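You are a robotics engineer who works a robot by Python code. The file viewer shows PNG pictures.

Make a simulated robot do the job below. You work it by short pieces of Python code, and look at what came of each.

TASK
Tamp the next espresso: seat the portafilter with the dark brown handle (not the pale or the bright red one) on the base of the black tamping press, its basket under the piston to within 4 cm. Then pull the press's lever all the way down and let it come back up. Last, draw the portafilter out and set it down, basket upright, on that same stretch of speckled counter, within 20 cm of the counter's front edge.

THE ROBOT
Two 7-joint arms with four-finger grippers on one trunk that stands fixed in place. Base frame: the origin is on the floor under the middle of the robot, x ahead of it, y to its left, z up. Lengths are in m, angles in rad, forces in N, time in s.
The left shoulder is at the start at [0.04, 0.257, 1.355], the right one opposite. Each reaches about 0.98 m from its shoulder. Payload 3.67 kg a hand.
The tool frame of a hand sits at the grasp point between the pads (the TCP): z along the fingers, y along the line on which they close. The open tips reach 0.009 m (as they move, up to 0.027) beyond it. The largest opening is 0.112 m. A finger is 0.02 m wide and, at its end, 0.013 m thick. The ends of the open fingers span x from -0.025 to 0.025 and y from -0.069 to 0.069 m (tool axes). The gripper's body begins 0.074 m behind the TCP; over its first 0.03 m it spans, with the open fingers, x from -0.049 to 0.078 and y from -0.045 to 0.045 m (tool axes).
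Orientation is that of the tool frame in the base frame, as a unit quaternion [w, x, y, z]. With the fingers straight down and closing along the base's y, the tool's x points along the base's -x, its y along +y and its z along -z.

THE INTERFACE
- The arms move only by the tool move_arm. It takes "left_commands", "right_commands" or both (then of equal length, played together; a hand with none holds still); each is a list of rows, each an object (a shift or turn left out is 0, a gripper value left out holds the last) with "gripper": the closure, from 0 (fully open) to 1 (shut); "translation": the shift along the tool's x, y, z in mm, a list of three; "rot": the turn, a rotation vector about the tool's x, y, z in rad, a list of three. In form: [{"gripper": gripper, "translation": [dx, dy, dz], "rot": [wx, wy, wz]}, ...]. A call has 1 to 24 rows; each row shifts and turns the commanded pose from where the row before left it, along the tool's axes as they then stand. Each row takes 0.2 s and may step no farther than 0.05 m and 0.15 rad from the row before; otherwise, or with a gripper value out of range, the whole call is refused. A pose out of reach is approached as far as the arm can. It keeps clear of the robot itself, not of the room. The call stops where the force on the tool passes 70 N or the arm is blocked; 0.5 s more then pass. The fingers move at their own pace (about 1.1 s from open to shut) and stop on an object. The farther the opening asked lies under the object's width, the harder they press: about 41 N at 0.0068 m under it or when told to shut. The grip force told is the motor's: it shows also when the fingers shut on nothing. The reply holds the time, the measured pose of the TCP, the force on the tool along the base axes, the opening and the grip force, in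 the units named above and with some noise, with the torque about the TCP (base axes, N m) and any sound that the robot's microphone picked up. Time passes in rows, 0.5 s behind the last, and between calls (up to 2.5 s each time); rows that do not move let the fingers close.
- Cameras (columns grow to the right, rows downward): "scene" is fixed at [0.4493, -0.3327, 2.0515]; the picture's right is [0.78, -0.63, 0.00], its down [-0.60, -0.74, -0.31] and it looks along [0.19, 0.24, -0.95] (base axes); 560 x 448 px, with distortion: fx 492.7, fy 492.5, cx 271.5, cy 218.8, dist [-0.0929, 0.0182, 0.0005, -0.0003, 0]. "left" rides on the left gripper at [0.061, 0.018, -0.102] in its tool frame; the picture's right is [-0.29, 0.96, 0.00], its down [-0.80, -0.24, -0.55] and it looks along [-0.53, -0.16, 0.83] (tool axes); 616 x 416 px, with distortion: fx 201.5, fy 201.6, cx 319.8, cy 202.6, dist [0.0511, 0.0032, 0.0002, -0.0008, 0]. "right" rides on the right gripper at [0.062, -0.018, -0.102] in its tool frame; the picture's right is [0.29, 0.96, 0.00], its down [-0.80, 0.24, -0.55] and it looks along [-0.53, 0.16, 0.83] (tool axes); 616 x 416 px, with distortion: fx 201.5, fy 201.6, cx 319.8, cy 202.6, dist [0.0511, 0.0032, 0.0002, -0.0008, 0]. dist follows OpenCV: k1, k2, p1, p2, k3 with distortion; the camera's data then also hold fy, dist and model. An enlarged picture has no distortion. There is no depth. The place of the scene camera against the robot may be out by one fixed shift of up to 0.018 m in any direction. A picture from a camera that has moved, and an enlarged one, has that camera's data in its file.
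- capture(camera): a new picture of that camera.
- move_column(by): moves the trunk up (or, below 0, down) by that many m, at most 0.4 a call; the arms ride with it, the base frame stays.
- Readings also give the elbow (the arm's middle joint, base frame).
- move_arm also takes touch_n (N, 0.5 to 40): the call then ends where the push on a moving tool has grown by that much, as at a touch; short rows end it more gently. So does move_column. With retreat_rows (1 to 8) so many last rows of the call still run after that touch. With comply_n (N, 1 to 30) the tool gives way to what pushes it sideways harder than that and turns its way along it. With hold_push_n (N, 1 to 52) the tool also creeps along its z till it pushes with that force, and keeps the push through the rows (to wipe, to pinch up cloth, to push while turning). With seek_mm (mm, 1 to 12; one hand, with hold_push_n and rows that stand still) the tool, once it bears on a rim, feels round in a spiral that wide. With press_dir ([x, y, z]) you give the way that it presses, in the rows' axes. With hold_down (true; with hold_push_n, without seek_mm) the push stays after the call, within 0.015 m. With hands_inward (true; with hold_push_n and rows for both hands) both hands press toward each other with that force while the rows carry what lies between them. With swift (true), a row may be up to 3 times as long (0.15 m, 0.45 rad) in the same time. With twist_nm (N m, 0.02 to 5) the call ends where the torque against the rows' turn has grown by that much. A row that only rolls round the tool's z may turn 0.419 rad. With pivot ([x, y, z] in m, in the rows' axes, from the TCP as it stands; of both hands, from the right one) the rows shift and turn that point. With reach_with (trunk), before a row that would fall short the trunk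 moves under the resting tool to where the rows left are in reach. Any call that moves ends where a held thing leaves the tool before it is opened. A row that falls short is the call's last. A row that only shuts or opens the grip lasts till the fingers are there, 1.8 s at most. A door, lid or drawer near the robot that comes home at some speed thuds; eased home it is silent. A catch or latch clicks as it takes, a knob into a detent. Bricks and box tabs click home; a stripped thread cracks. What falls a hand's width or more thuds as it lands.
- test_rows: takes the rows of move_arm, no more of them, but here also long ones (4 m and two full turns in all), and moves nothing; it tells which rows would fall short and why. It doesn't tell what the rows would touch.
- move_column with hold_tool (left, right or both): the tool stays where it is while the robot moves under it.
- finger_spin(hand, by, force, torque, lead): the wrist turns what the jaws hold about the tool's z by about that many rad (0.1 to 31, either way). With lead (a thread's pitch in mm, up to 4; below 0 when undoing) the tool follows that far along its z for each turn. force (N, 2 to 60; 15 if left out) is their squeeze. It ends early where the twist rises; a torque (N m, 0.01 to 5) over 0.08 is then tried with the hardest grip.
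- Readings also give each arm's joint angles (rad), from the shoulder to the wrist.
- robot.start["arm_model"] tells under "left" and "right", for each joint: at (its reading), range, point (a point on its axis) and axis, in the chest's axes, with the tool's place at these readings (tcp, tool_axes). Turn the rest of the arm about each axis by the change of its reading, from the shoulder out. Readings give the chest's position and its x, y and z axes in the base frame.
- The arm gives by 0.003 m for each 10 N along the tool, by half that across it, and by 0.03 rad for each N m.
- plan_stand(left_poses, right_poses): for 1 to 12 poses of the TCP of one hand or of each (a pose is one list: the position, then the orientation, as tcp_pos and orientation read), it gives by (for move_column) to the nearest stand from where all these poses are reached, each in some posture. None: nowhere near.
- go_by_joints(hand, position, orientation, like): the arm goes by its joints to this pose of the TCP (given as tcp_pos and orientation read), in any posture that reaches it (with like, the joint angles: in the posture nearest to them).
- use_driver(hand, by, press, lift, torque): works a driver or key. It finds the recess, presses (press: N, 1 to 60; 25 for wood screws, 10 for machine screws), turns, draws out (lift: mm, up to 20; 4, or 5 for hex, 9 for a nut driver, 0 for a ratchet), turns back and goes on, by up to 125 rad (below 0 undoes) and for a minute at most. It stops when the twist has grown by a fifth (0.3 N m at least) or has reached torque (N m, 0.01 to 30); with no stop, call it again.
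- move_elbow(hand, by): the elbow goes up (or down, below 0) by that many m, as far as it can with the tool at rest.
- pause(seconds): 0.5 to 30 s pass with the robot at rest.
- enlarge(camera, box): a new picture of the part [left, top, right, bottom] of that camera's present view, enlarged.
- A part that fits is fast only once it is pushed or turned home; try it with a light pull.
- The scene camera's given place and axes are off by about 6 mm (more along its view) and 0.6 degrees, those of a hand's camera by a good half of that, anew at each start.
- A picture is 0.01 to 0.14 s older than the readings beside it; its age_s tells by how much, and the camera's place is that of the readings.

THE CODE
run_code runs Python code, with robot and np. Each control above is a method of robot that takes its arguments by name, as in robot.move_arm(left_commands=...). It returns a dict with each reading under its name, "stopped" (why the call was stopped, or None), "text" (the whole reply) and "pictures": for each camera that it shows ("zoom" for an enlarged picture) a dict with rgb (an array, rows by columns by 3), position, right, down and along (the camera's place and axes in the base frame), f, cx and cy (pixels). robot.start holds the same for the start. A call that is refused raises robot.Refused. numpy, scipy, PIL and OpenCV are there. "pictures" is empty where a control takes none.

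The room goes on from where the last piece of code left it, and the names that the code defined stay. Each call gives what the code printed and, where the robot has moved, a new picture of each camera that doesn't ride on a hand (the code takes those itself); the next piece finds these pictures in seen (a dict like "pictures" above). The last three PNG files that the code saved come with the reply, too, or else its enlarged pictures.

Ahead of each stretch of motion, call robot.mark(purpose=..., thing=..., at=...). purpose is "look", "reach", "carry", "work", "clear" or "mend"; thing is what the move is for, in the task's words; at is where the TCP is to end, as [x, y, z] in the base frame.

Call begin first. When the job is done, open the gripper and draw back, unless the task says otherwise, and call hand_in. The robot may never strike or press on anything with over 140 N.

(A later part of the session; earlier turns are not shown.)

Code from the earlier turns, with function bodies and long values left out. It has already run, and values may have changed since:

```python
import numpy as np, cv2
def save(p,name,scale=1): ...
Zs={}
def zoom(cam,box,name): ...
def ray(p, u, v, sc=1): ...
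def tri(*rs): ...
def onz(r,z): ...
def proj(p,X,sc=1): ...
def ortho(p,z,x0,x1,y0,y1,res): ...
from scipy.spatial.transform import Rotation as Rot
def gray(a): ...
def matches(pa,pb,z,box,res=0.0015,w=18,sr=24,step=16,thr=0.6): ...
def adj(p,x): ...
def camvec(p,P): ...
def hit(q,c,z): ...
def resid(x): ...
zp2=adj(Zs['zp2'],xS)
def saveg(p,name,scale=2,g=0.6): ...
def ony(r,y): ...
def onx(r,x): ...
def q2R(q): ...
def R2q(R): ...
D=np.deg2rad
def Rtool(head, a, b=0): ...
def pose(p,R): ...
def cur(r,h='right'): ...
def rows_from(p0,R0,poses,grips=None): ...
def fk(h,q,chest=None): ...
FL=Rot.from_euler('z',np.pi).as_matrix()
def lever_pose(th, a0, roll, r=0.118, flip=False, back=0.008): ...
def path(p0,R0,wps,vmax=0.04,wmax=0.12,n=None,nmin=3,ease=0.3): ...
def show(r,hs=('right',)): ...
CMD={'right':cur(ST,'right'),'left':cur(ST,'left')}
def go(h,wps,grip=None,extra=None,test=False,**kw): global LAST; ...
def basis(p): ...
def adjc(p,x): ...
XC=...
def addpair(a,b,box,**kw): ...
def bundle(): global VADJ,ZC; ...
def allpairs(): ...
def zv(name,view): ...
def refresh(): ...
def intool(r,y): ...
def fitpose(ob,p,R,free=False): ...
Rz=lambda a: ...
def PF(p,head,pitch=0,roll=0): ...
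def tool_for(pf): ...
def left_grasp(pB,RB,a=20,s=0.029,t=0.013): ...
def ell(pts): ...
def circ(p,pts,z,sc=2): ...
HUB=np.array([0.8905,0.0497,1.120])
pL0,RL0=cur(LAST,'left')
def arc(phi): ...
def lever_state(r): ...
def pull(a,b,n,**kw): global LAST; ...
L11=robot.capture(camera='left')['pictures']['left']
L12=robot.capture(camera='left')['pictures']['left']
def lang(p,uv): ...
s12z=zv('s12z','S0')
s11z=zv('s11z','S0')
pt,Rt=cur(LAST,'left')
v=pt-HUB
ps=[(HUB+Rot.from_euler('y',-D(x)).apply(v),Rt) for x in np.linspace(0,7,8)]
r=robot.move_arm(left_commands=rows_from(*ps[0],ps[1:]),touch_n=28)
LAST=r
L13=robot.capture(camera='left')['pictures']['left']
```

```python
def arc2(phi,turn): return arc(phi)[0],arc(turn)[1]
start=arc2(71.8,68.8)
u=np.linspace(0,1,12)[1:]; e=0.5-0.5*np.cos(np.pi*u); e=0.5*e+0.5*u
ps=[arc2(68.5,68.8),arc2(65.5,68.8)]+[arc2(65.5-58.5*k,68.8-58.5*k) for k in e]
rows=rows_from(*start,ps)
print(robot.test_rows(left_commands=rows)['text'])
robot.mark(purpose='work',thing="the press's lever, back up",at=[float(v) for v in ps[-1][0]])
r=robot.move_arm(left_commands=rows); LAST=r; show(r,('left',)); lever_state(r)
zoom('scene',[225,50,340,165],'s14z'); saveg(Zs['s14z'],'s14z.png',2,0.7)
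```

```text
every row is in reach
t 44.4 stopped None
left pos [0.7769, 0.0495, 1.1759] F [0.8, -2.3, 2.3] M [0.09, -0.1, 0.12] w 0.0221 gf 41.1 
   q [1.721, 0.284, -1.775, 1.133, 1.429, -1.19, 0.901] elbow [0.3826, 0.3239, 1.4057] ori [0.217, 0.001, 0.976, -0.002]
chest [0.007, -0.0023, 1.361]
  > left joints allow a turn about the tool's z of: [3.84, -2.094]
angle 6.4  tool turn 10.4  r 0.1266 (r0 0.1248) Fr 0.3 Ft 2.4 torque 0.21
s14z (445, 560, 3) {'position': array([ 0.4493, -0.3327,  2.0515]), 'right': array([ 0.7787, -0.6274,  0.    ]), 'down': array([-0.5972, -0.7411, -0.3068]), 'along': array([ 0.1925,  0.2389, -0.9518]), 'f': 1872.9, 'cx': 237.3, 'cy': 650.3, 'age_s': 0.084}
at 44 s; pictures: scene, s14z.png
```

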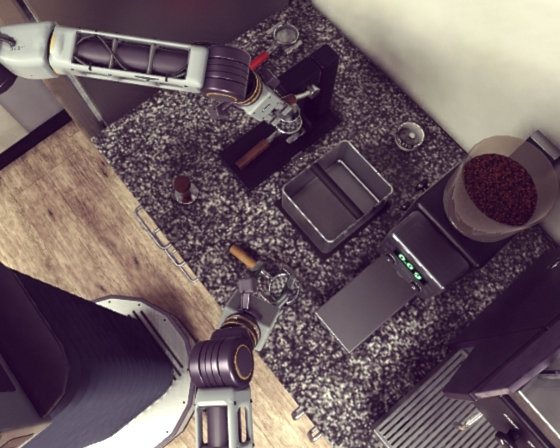

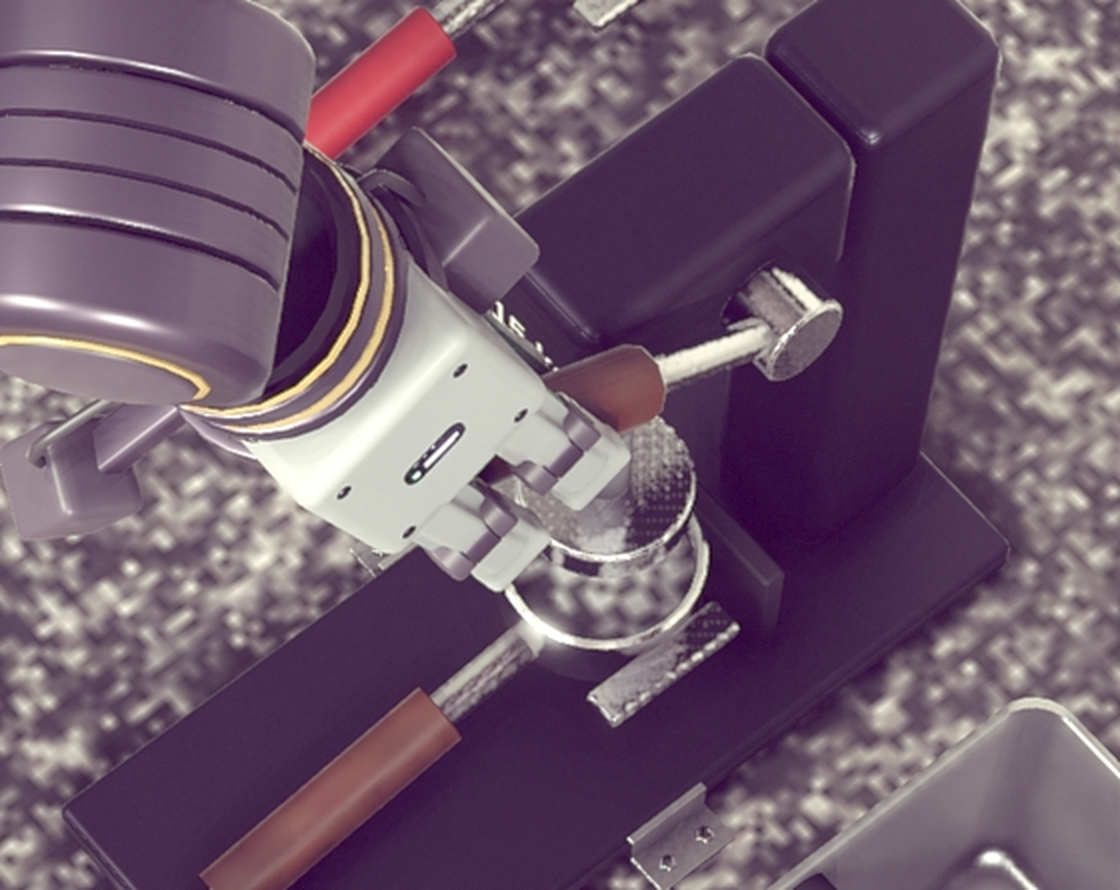

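```python
pt,Rt=cur(LAST,'left')
Rp=Rtool(0,20,0)@FL; pg2=np.array([0.7555,0.0885,0.952])
w=[(np.array([0.712,0.052,1.168]),Rtool(0,24,0)@FL),(np.array([0.698,0.078,1.08]),Rtool(0,21,0)@FL),(pg2-0.05*Rp[:,2],Rp),(pg2,Rp)]
pp=path(pt,Rt,w,vmax=0.034)
rows=rows_from(pt,Rt,[(pt,Rt)],[0.53])+rows_from(pt,Rt,pp)
print(robot.test_rows(left_commands=rows)['text'],len(rows))
for a in pp: print(a[0])
robot.mark(purpose='reach',thing='portafilter with the dark brown handle',at=[float(v) for v in pg2])
r=robot.move_arm(left_commands=rows); LAST=r; show(r,('left',))
L15=robot.capture(camera='left')['pictures']['left']; saveg(L15,'l15.png',2,0.7)
zoom('scene',[235,75,330,170],'s15z'); saveg(Zs['s15z'],'s15z.png',2,0.7)
```

```text
every row is in reach 13
[0.7633 0.0496 1.1757]
[0.7415 0.05   1.1742]
[0.7182 0.0512 1.1705]
[0.7072 0.0551 1.1589]
[0.7011 0.0657 1.1263]
[0.6981 0.0763 1.0884]
[0.7032 0.0819 1.0583]
[0.7205 0.0865 1.0296]
[0.7375 0.0885 1.0011]
[0.7465 0.0885 0.9782]
[0.7523 0.0885 0.9617]
[0.7555 0.0885 0.952 ]
t 48.0 stopped None
left pos [0.7556, 0.0886, 0.952] F [0.9, 0.0, 0.6] M [-0.01, 0.0, 0.01] w 0.0526 gf 0.0 
   q [1.445, 0.283, -1.89, 1.042, 1.354, -0.967, 0.908] elbow [0.3818, 0.3272, 1.3051] ori [0.172, -0.004, 0.985, 0.001]
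chest [0.0074, -0.0014, 1.3574]
  > left joints allow a turn about the tool's z of: [3.84, -2.094]
s15z (445, 560, 3) {'position': array([ 0.4493, -0.3327,  2.0515]), 'right': array([ 0.7787, -0.6274,  0.    ]), 'down': array([-0.5972, -0.7411, -0.3068]), 'along': array([ 0.1925,  0.2389, -0.9518]), 'f': 2277.5, 'cx': 228.4, 'cy': 671.3, 'age_s': 0.084}
at 48 s; pictures: scene, l15.png, s15z.png
```

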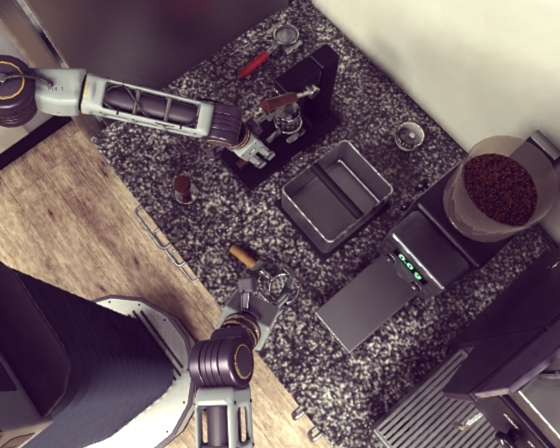

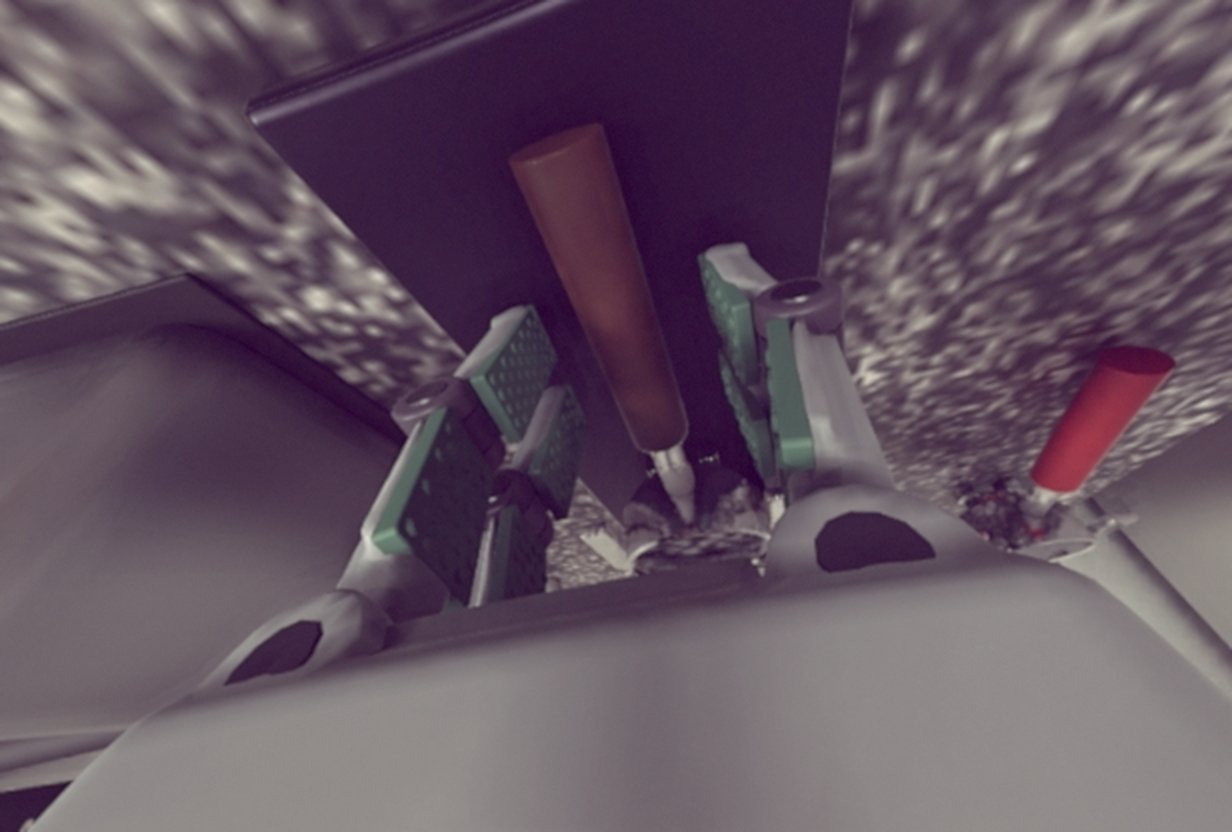

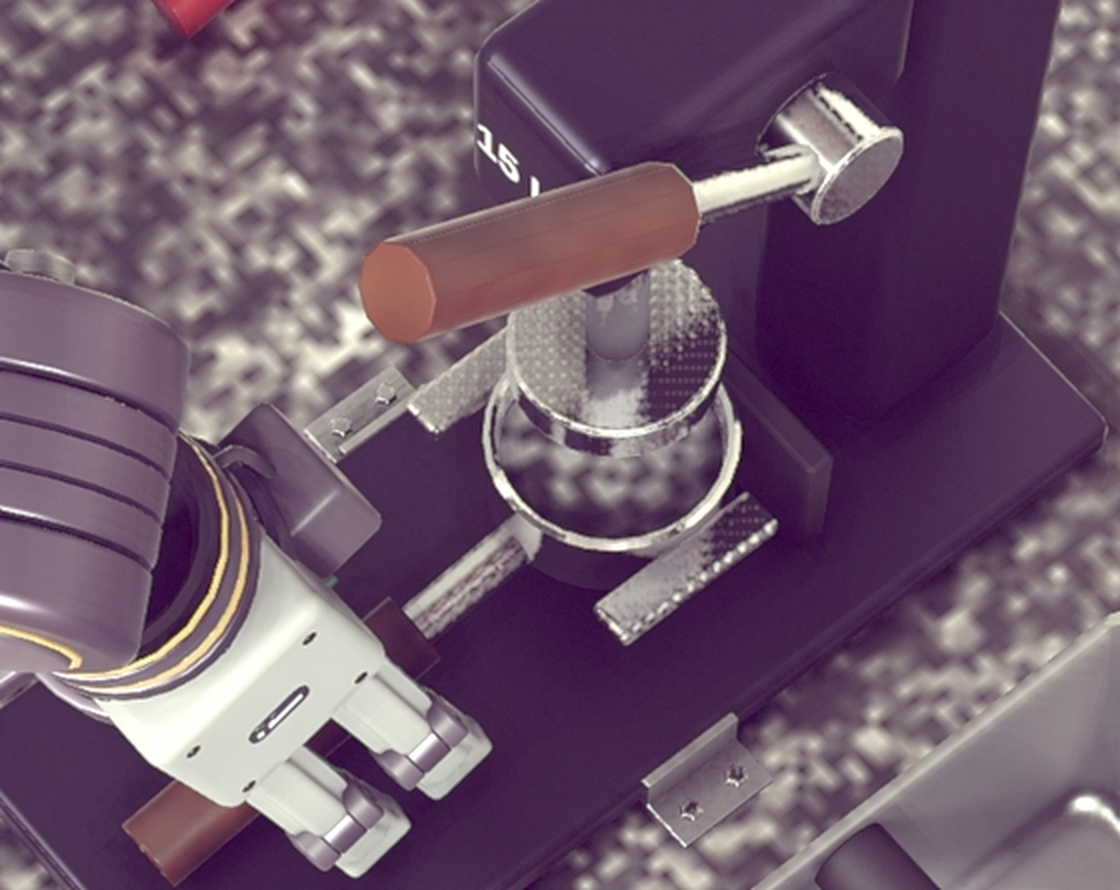

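```python
r=robot.move_arm(left_commands=[{'gripper':1.0}]); LAST=r; show(r,('left',))
assert 0.018<r['left_width']<0.025
pB,RB=PF([0.860,0.0887,0.968],0,-1.7,0)
pt,Rt=cur(LAST,'left'); CMD['left']=(pt,Rt)
inh_p,inh_R=Rt.T@(pB-pt),Rt.T@RB
wps=[tool_for(PF([0.848,0.089,0.978],0,-2.2)),tool_for(PF([0.778,0.105,0.992],1,-2.2)),tool_for(PF([0.742,0.215,1.015],10,-2.2)),tool_for(PF([0.66,0.26,1.0],24,-2.2)),tool_for(PF([0.606,0.268,0.967],30,-2.2))]
for w in wps: print(w[0],w[0]-0.2215*w[1][:,2])
FIN=tool_for(PF([0.606,0.268,0.955],30,-2.0))
robot.mark(purpose='carry',thing='portafilter with the dark brown handle, to the counter near its front edge',at=[float(v) for v in FIN[0]])
r=go('left',wps,vmax=0.03,wmax=0.08)
L16=robot.capture(camera='left')['pictures']['left']; saveg(L16,'l16.png',2,0.7)
```

```text
t 49.1 stopped None
left pos [0.7555, 0.0887, 0.9523] F [-1.2, -0.7, 1.6] M [0.05, -0.17, -0.04] w 0.0211 gf 40.9 
   q [1.445, 0.283, -1.89, 1.042, 1.354, -0.969, 0.904] elbow [0.3818, 0.3272, 1.3051] ori [0.172, -0.001, 0.985, 0.001]
chest [0.0072, -0.0016, 1.3574]
  > left joints allow a turn about the tool's z of: [3.84, -2.094]
[0.7436 0.089  0.9614] [0.6668 0.0885 1.1691]
[0.6737 0.1032 0.9754] [0.5968 0.1013 1.1831]
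[0.6392 0.1969 0.9984] [0.5636 0.183  1.2061]
[0.5647 0.2176 0.9834] [0.4946 0.1858 1.1911]
[0.5156 0.2158 0.9504] [0.4493 0.1769 1.1581]
t 52.5 stopped None
left pos [0.5157, 0.2172, 0.9493] F [0.4, -0.7, -4.5] M [-0.16, 0.28, 0.01] w 0.0211 gf 40.6 
   q [1.555, 0.848, -2.068, 2.007, 0.96, -1.204, 1.892] elbow [0.2973, 0.5014, 1.3425] ori [0.165, -0.256, 0.951, 0.045]
chest [0.0054, -0.0001, 1.3609]
  > left joints allow a turn about the tool's z of: [5.061, -1.222]
   err [ 0.0001  0.0014 -0.0011] [-0.0057  0.0089  0.0002]
at 52 s; pictures: scene, l16.png
```

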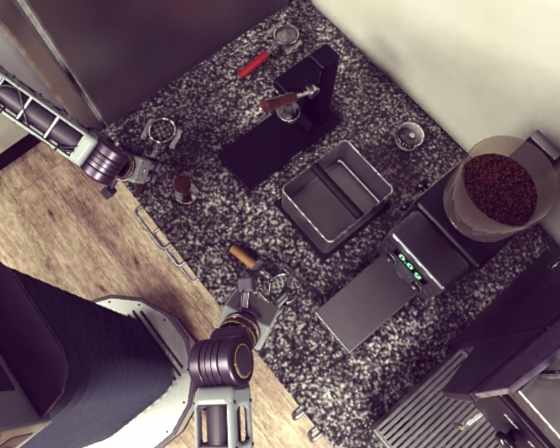

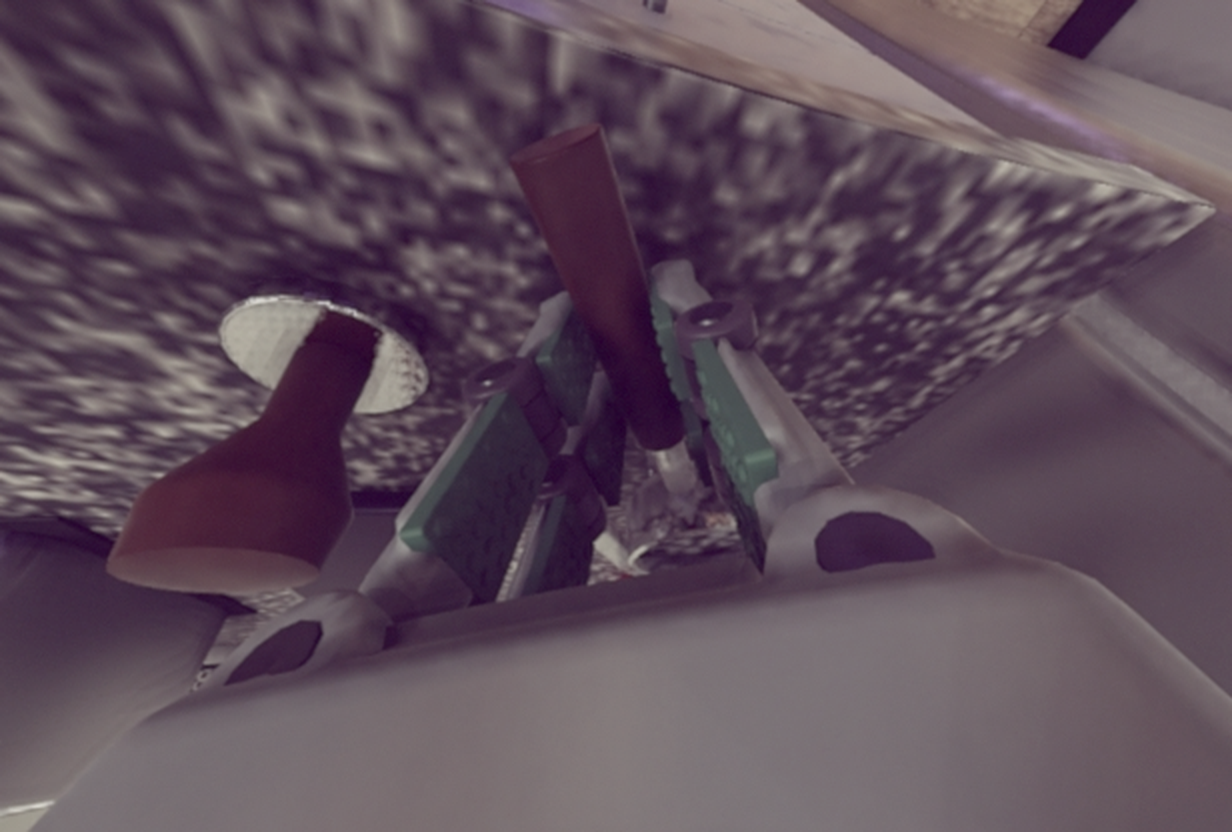

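```python
L16a=adjc(L16,XC['L'])
print('edge',[onz(ray(L16a,*uv,2),0.9005) for uv in [(520,14),(750,92),(1000,160),(1212,209)]])
pt,Rt=cur(LAST,'left'); pe=pt+Rt@inh_p; Re=Rt@inh_R
print(pe,Rot.from_matrix(Re).as_euler('ZYX',degrees=True),'handle end',pe+Re@[-0.156,0,-0.042])
dz=0.9545-pe[2]-0.001; print(dz)
ps=[(pt+[0,0,dz*k],Rt) for k in (0.35,0.65,0.85,1.0)]
r=robot.move_arm(left_commands=rows_from(pt,Rt,ps)); LAST=r; show(r,('left',))
```

```text
edge [array([0.4535, 0.179 , 0.9005]), array([0.454 , 0.2354, 0.9005]), array([0.4542, 0.3188, 0.9005]), array([0.4547, 0.4086, 0.9005])]
[0.6062 0.2695 0.9648] [30.0121 -1.5928 -0.0298] handle end [0.4722 0.1921 0.9185]
-0.011304428818461942
t 53.7 stopped None
left pos [0.5161, 0.2168, 0.9371] F [0.4, -0.4, -5.0] M [-0.19, 0.3, -0.04] w 0.0211 gf 40.8 
   q [1.532, 0.838, -2.073, 1.991, 0.93, -1.194, 1.906] elbow [0.297, 0.498, 1.3383] ori [0.169, -0.256, 0.951, 0.047]
chest [0.0054, 0.0, 1.3608]
  > left joints allow a turn about the tool's z of: [5.061, -1.222]
at 54 s; pictures: scene
```

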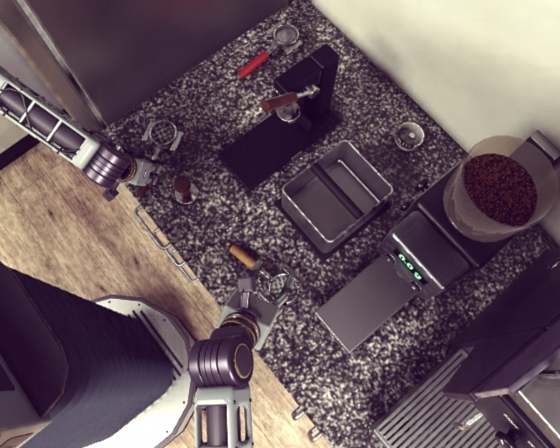

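```python
pt,Rt=cur(LAST,'left')
ps=[(pt+[0,0,-0.0013],Rt),(pt+[0,0,-0.0025],Rt)]
r=robot.move_arm(left_commands=rows_from(pt,Rt,ps)); LAST=r; show(r,('left',))
```

```text
t 54.1 stopped None
left pos [0.5161, 0.2161, 0.9384] F [-0.5, 0.8, -2.2] M [-0.22, 0.46, -0.03] w 0.0211 gf 40.8 
   q [1.531, 0.838, -2.073, 1.99, 0.932, -1.192, 1.906] elbow [0.2937, 0.499, 1.3342] ori [0.168, -0.256, 0.951, 0.047]
chest [0.0052, 0.0, 1.3609]
  > left joints allow a turn about the tool's z of: [5.061, -1.222]
at 54 s; pictures: scene
```

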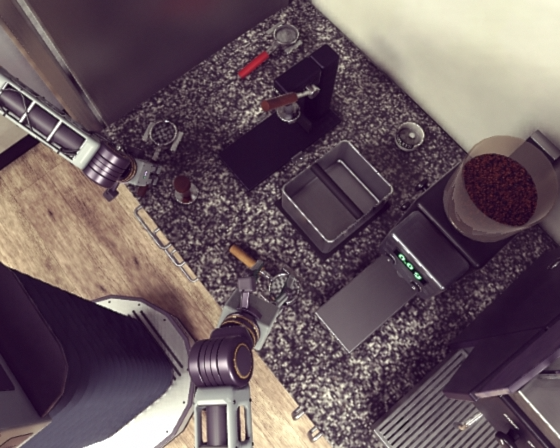

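```python
pt,Rt=cur(LAST,'left')
pp=path(pt,Rt,[(pt-0.06*Rt[:,2],Rt),(np.array([0.46,0.185,1.13]),Rt)],vmax=0.04)
g=[None]*len(pp); g[2]=0.0
rowsL=rows_from(pt,Rt,[(pt,Rt)],[0.5])+rows_from(pt,Rt,pp,g)
rowsR=[{} for _ in rowsL]; rowsR[3]={'gripper':0.0}
print(robot.test_rows(left_commands=rowsL)['text'],len(rowsL))
robot.mark(purpose='clear',thing='portafilter with the dark brown handle',at=[0.46,0.185,1.13])
r=robot.move_arm(left_commands=rowsL[:1]); 
r=robot.move_arm(left_commands=rowsL[1:],right_commands=[dict({'translation':[0,0,0]},**x) for x in rowsR[1:]]); LAST=r; show(r,('left','right'))
L17=robot.capture(camera='left')['pictures']['left']; saveg(L17,'l17.png',2,0.7)
zoom('scene',[105,100,215,215],'s17z'); saveg(Zs['s17z'],'s17z.png',2,0.7)
S17=robot.capture(camera='scene')['pictures']['scene']; save(S17,'s17.png',2)
```

```text
every row is in reach 8
t 57.2 stopped None
left pos [0.4595, 0.1847, 1.1262] F [0.3, 0.2, 0.6] M [0.03, 0.02, 0.0] w 0.1115 gf 0.0 
   q [1.805, 0.949, -1.861, 2.311, 1.267, -1.517, 1.902] elbow [0.2667, 0.523, 1.4024] ori [0.168, -0.257, 0.951, 0.046]
right pos [0.5476, -0.2196, 1.1505] F [0.0, -0.9, -0.2] M [-0.01, 0.0, -0.02] w 0.1115 gf 0.1 
   q [1.11, 1.339, -1.227, 2.306, -2.171, 0.894, 0.675] elbow [0.1437, -0.5908, 1.3186] ori [-0.086, 0.903, 0.199, 0.371]
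chest [0.0046, -0.0013, 1.3564]
  > left joints allow a turn about the tool's z of: [4.887, -1.047]
  > right joints allow a turn about the tool's z of: [3.316, -3.665]
s17z (445, 560, 3) {'position': array([ 0.4493, -0.3327,  2.0515]), 'right': array([ 0.7787, -0.6274,  0.    ]), 'down': array([-0.5972, -0.7411, -0.3068]), 'along': array([ 0.1925,  0.2389, -0.9518]), 'f': 1875.7, 'cx': 709.6, 'cy': 459.9, 'age_s': 0.066}
at 57 s; pictures: scene, l17.png, s17z.png, s17.png
```

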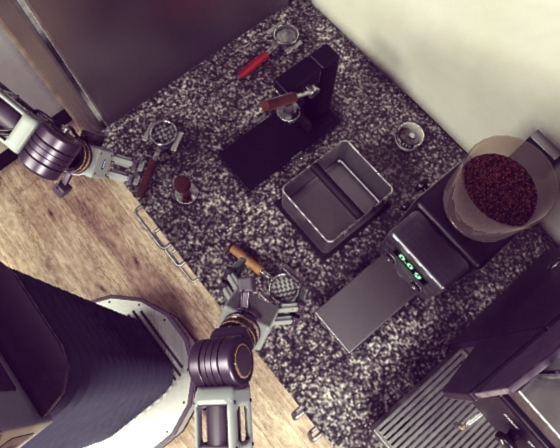

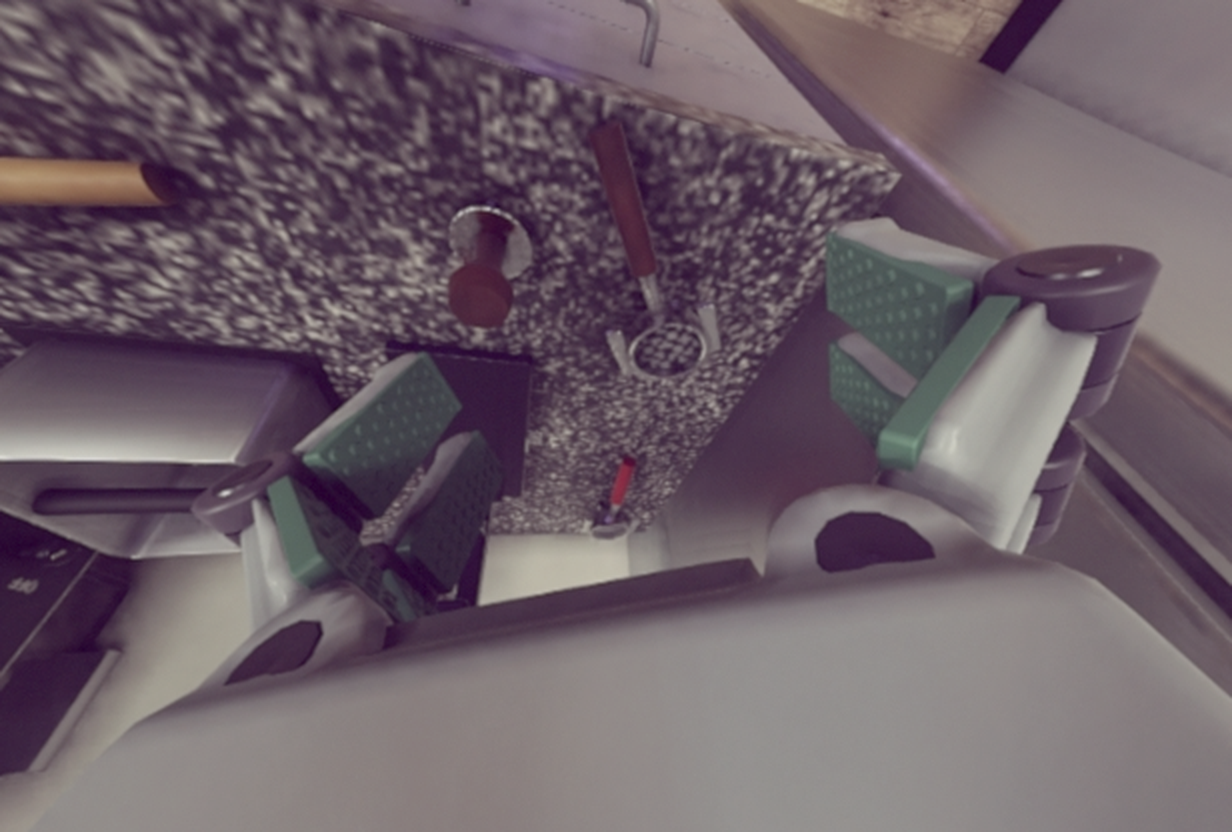

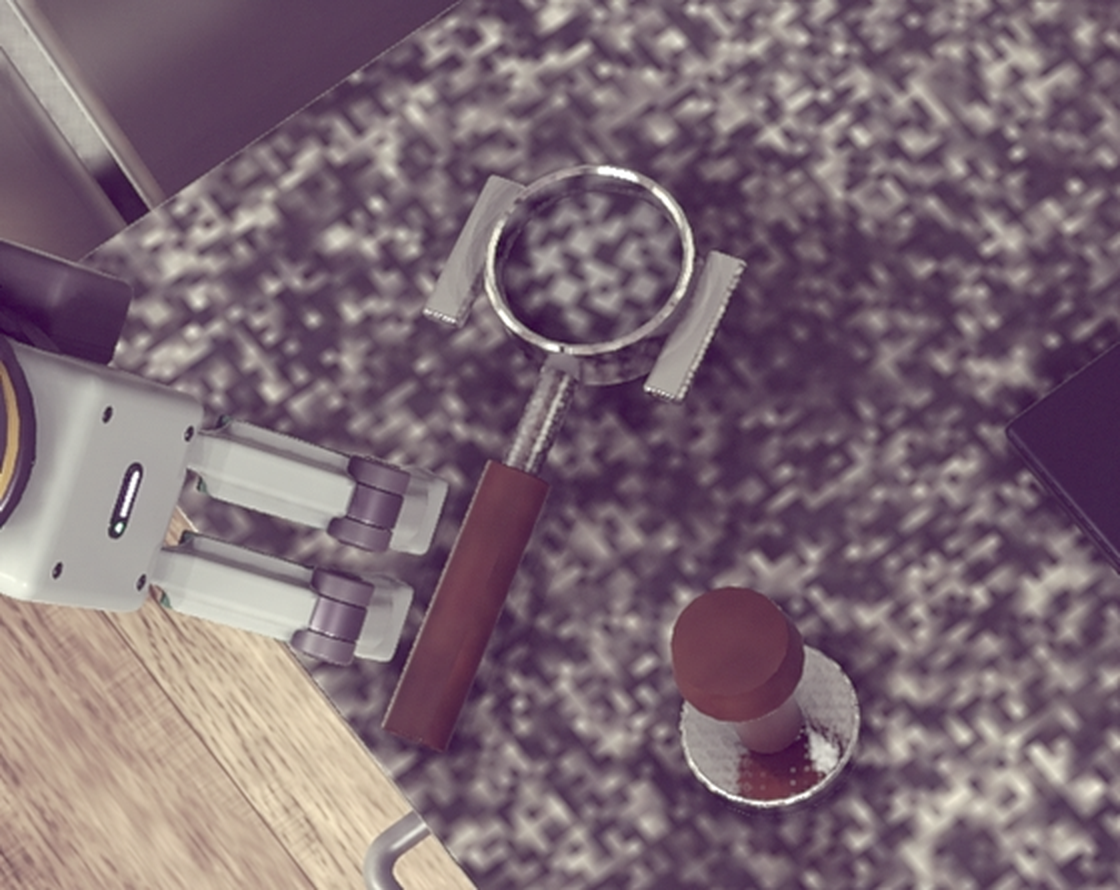

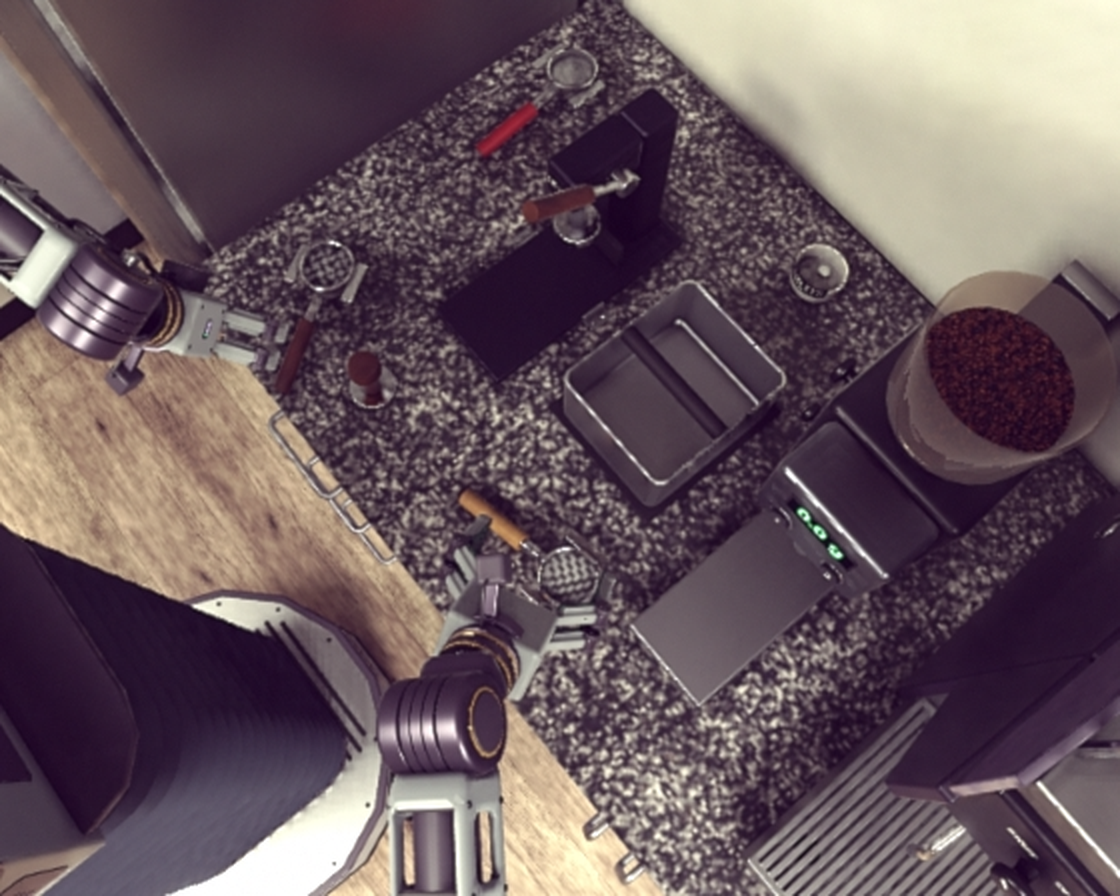

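```python
s17z=zv('s17z','S0'); L17a=adjc(L17,XC['L'])
print('rim',tri(ray(s17z,590,260,2),ray(L17a,667,350,2)),'handle end',tri(ray(s17z,415,735,2),ray(L17a,606,128,2)))
print('edge',onz(ray(s17z,290,645,2),0.9005),onz(ray(s17z,470,880,2),0.9005))
```

```text
rim (array([0.606 , 0.2694, 0.9507]), [0.0001, 0.0001]) handle end (array([0.4681, 0.1916, 0.9048]), [0.0005, 0.0005])
edge [0.4547 0.2462 0.9005] [0.4537 0.1416 0.9005]
at 57 s; pictures: none, as the robot has not moved
```

Request:
hand_in()

```text
Handed in.
```

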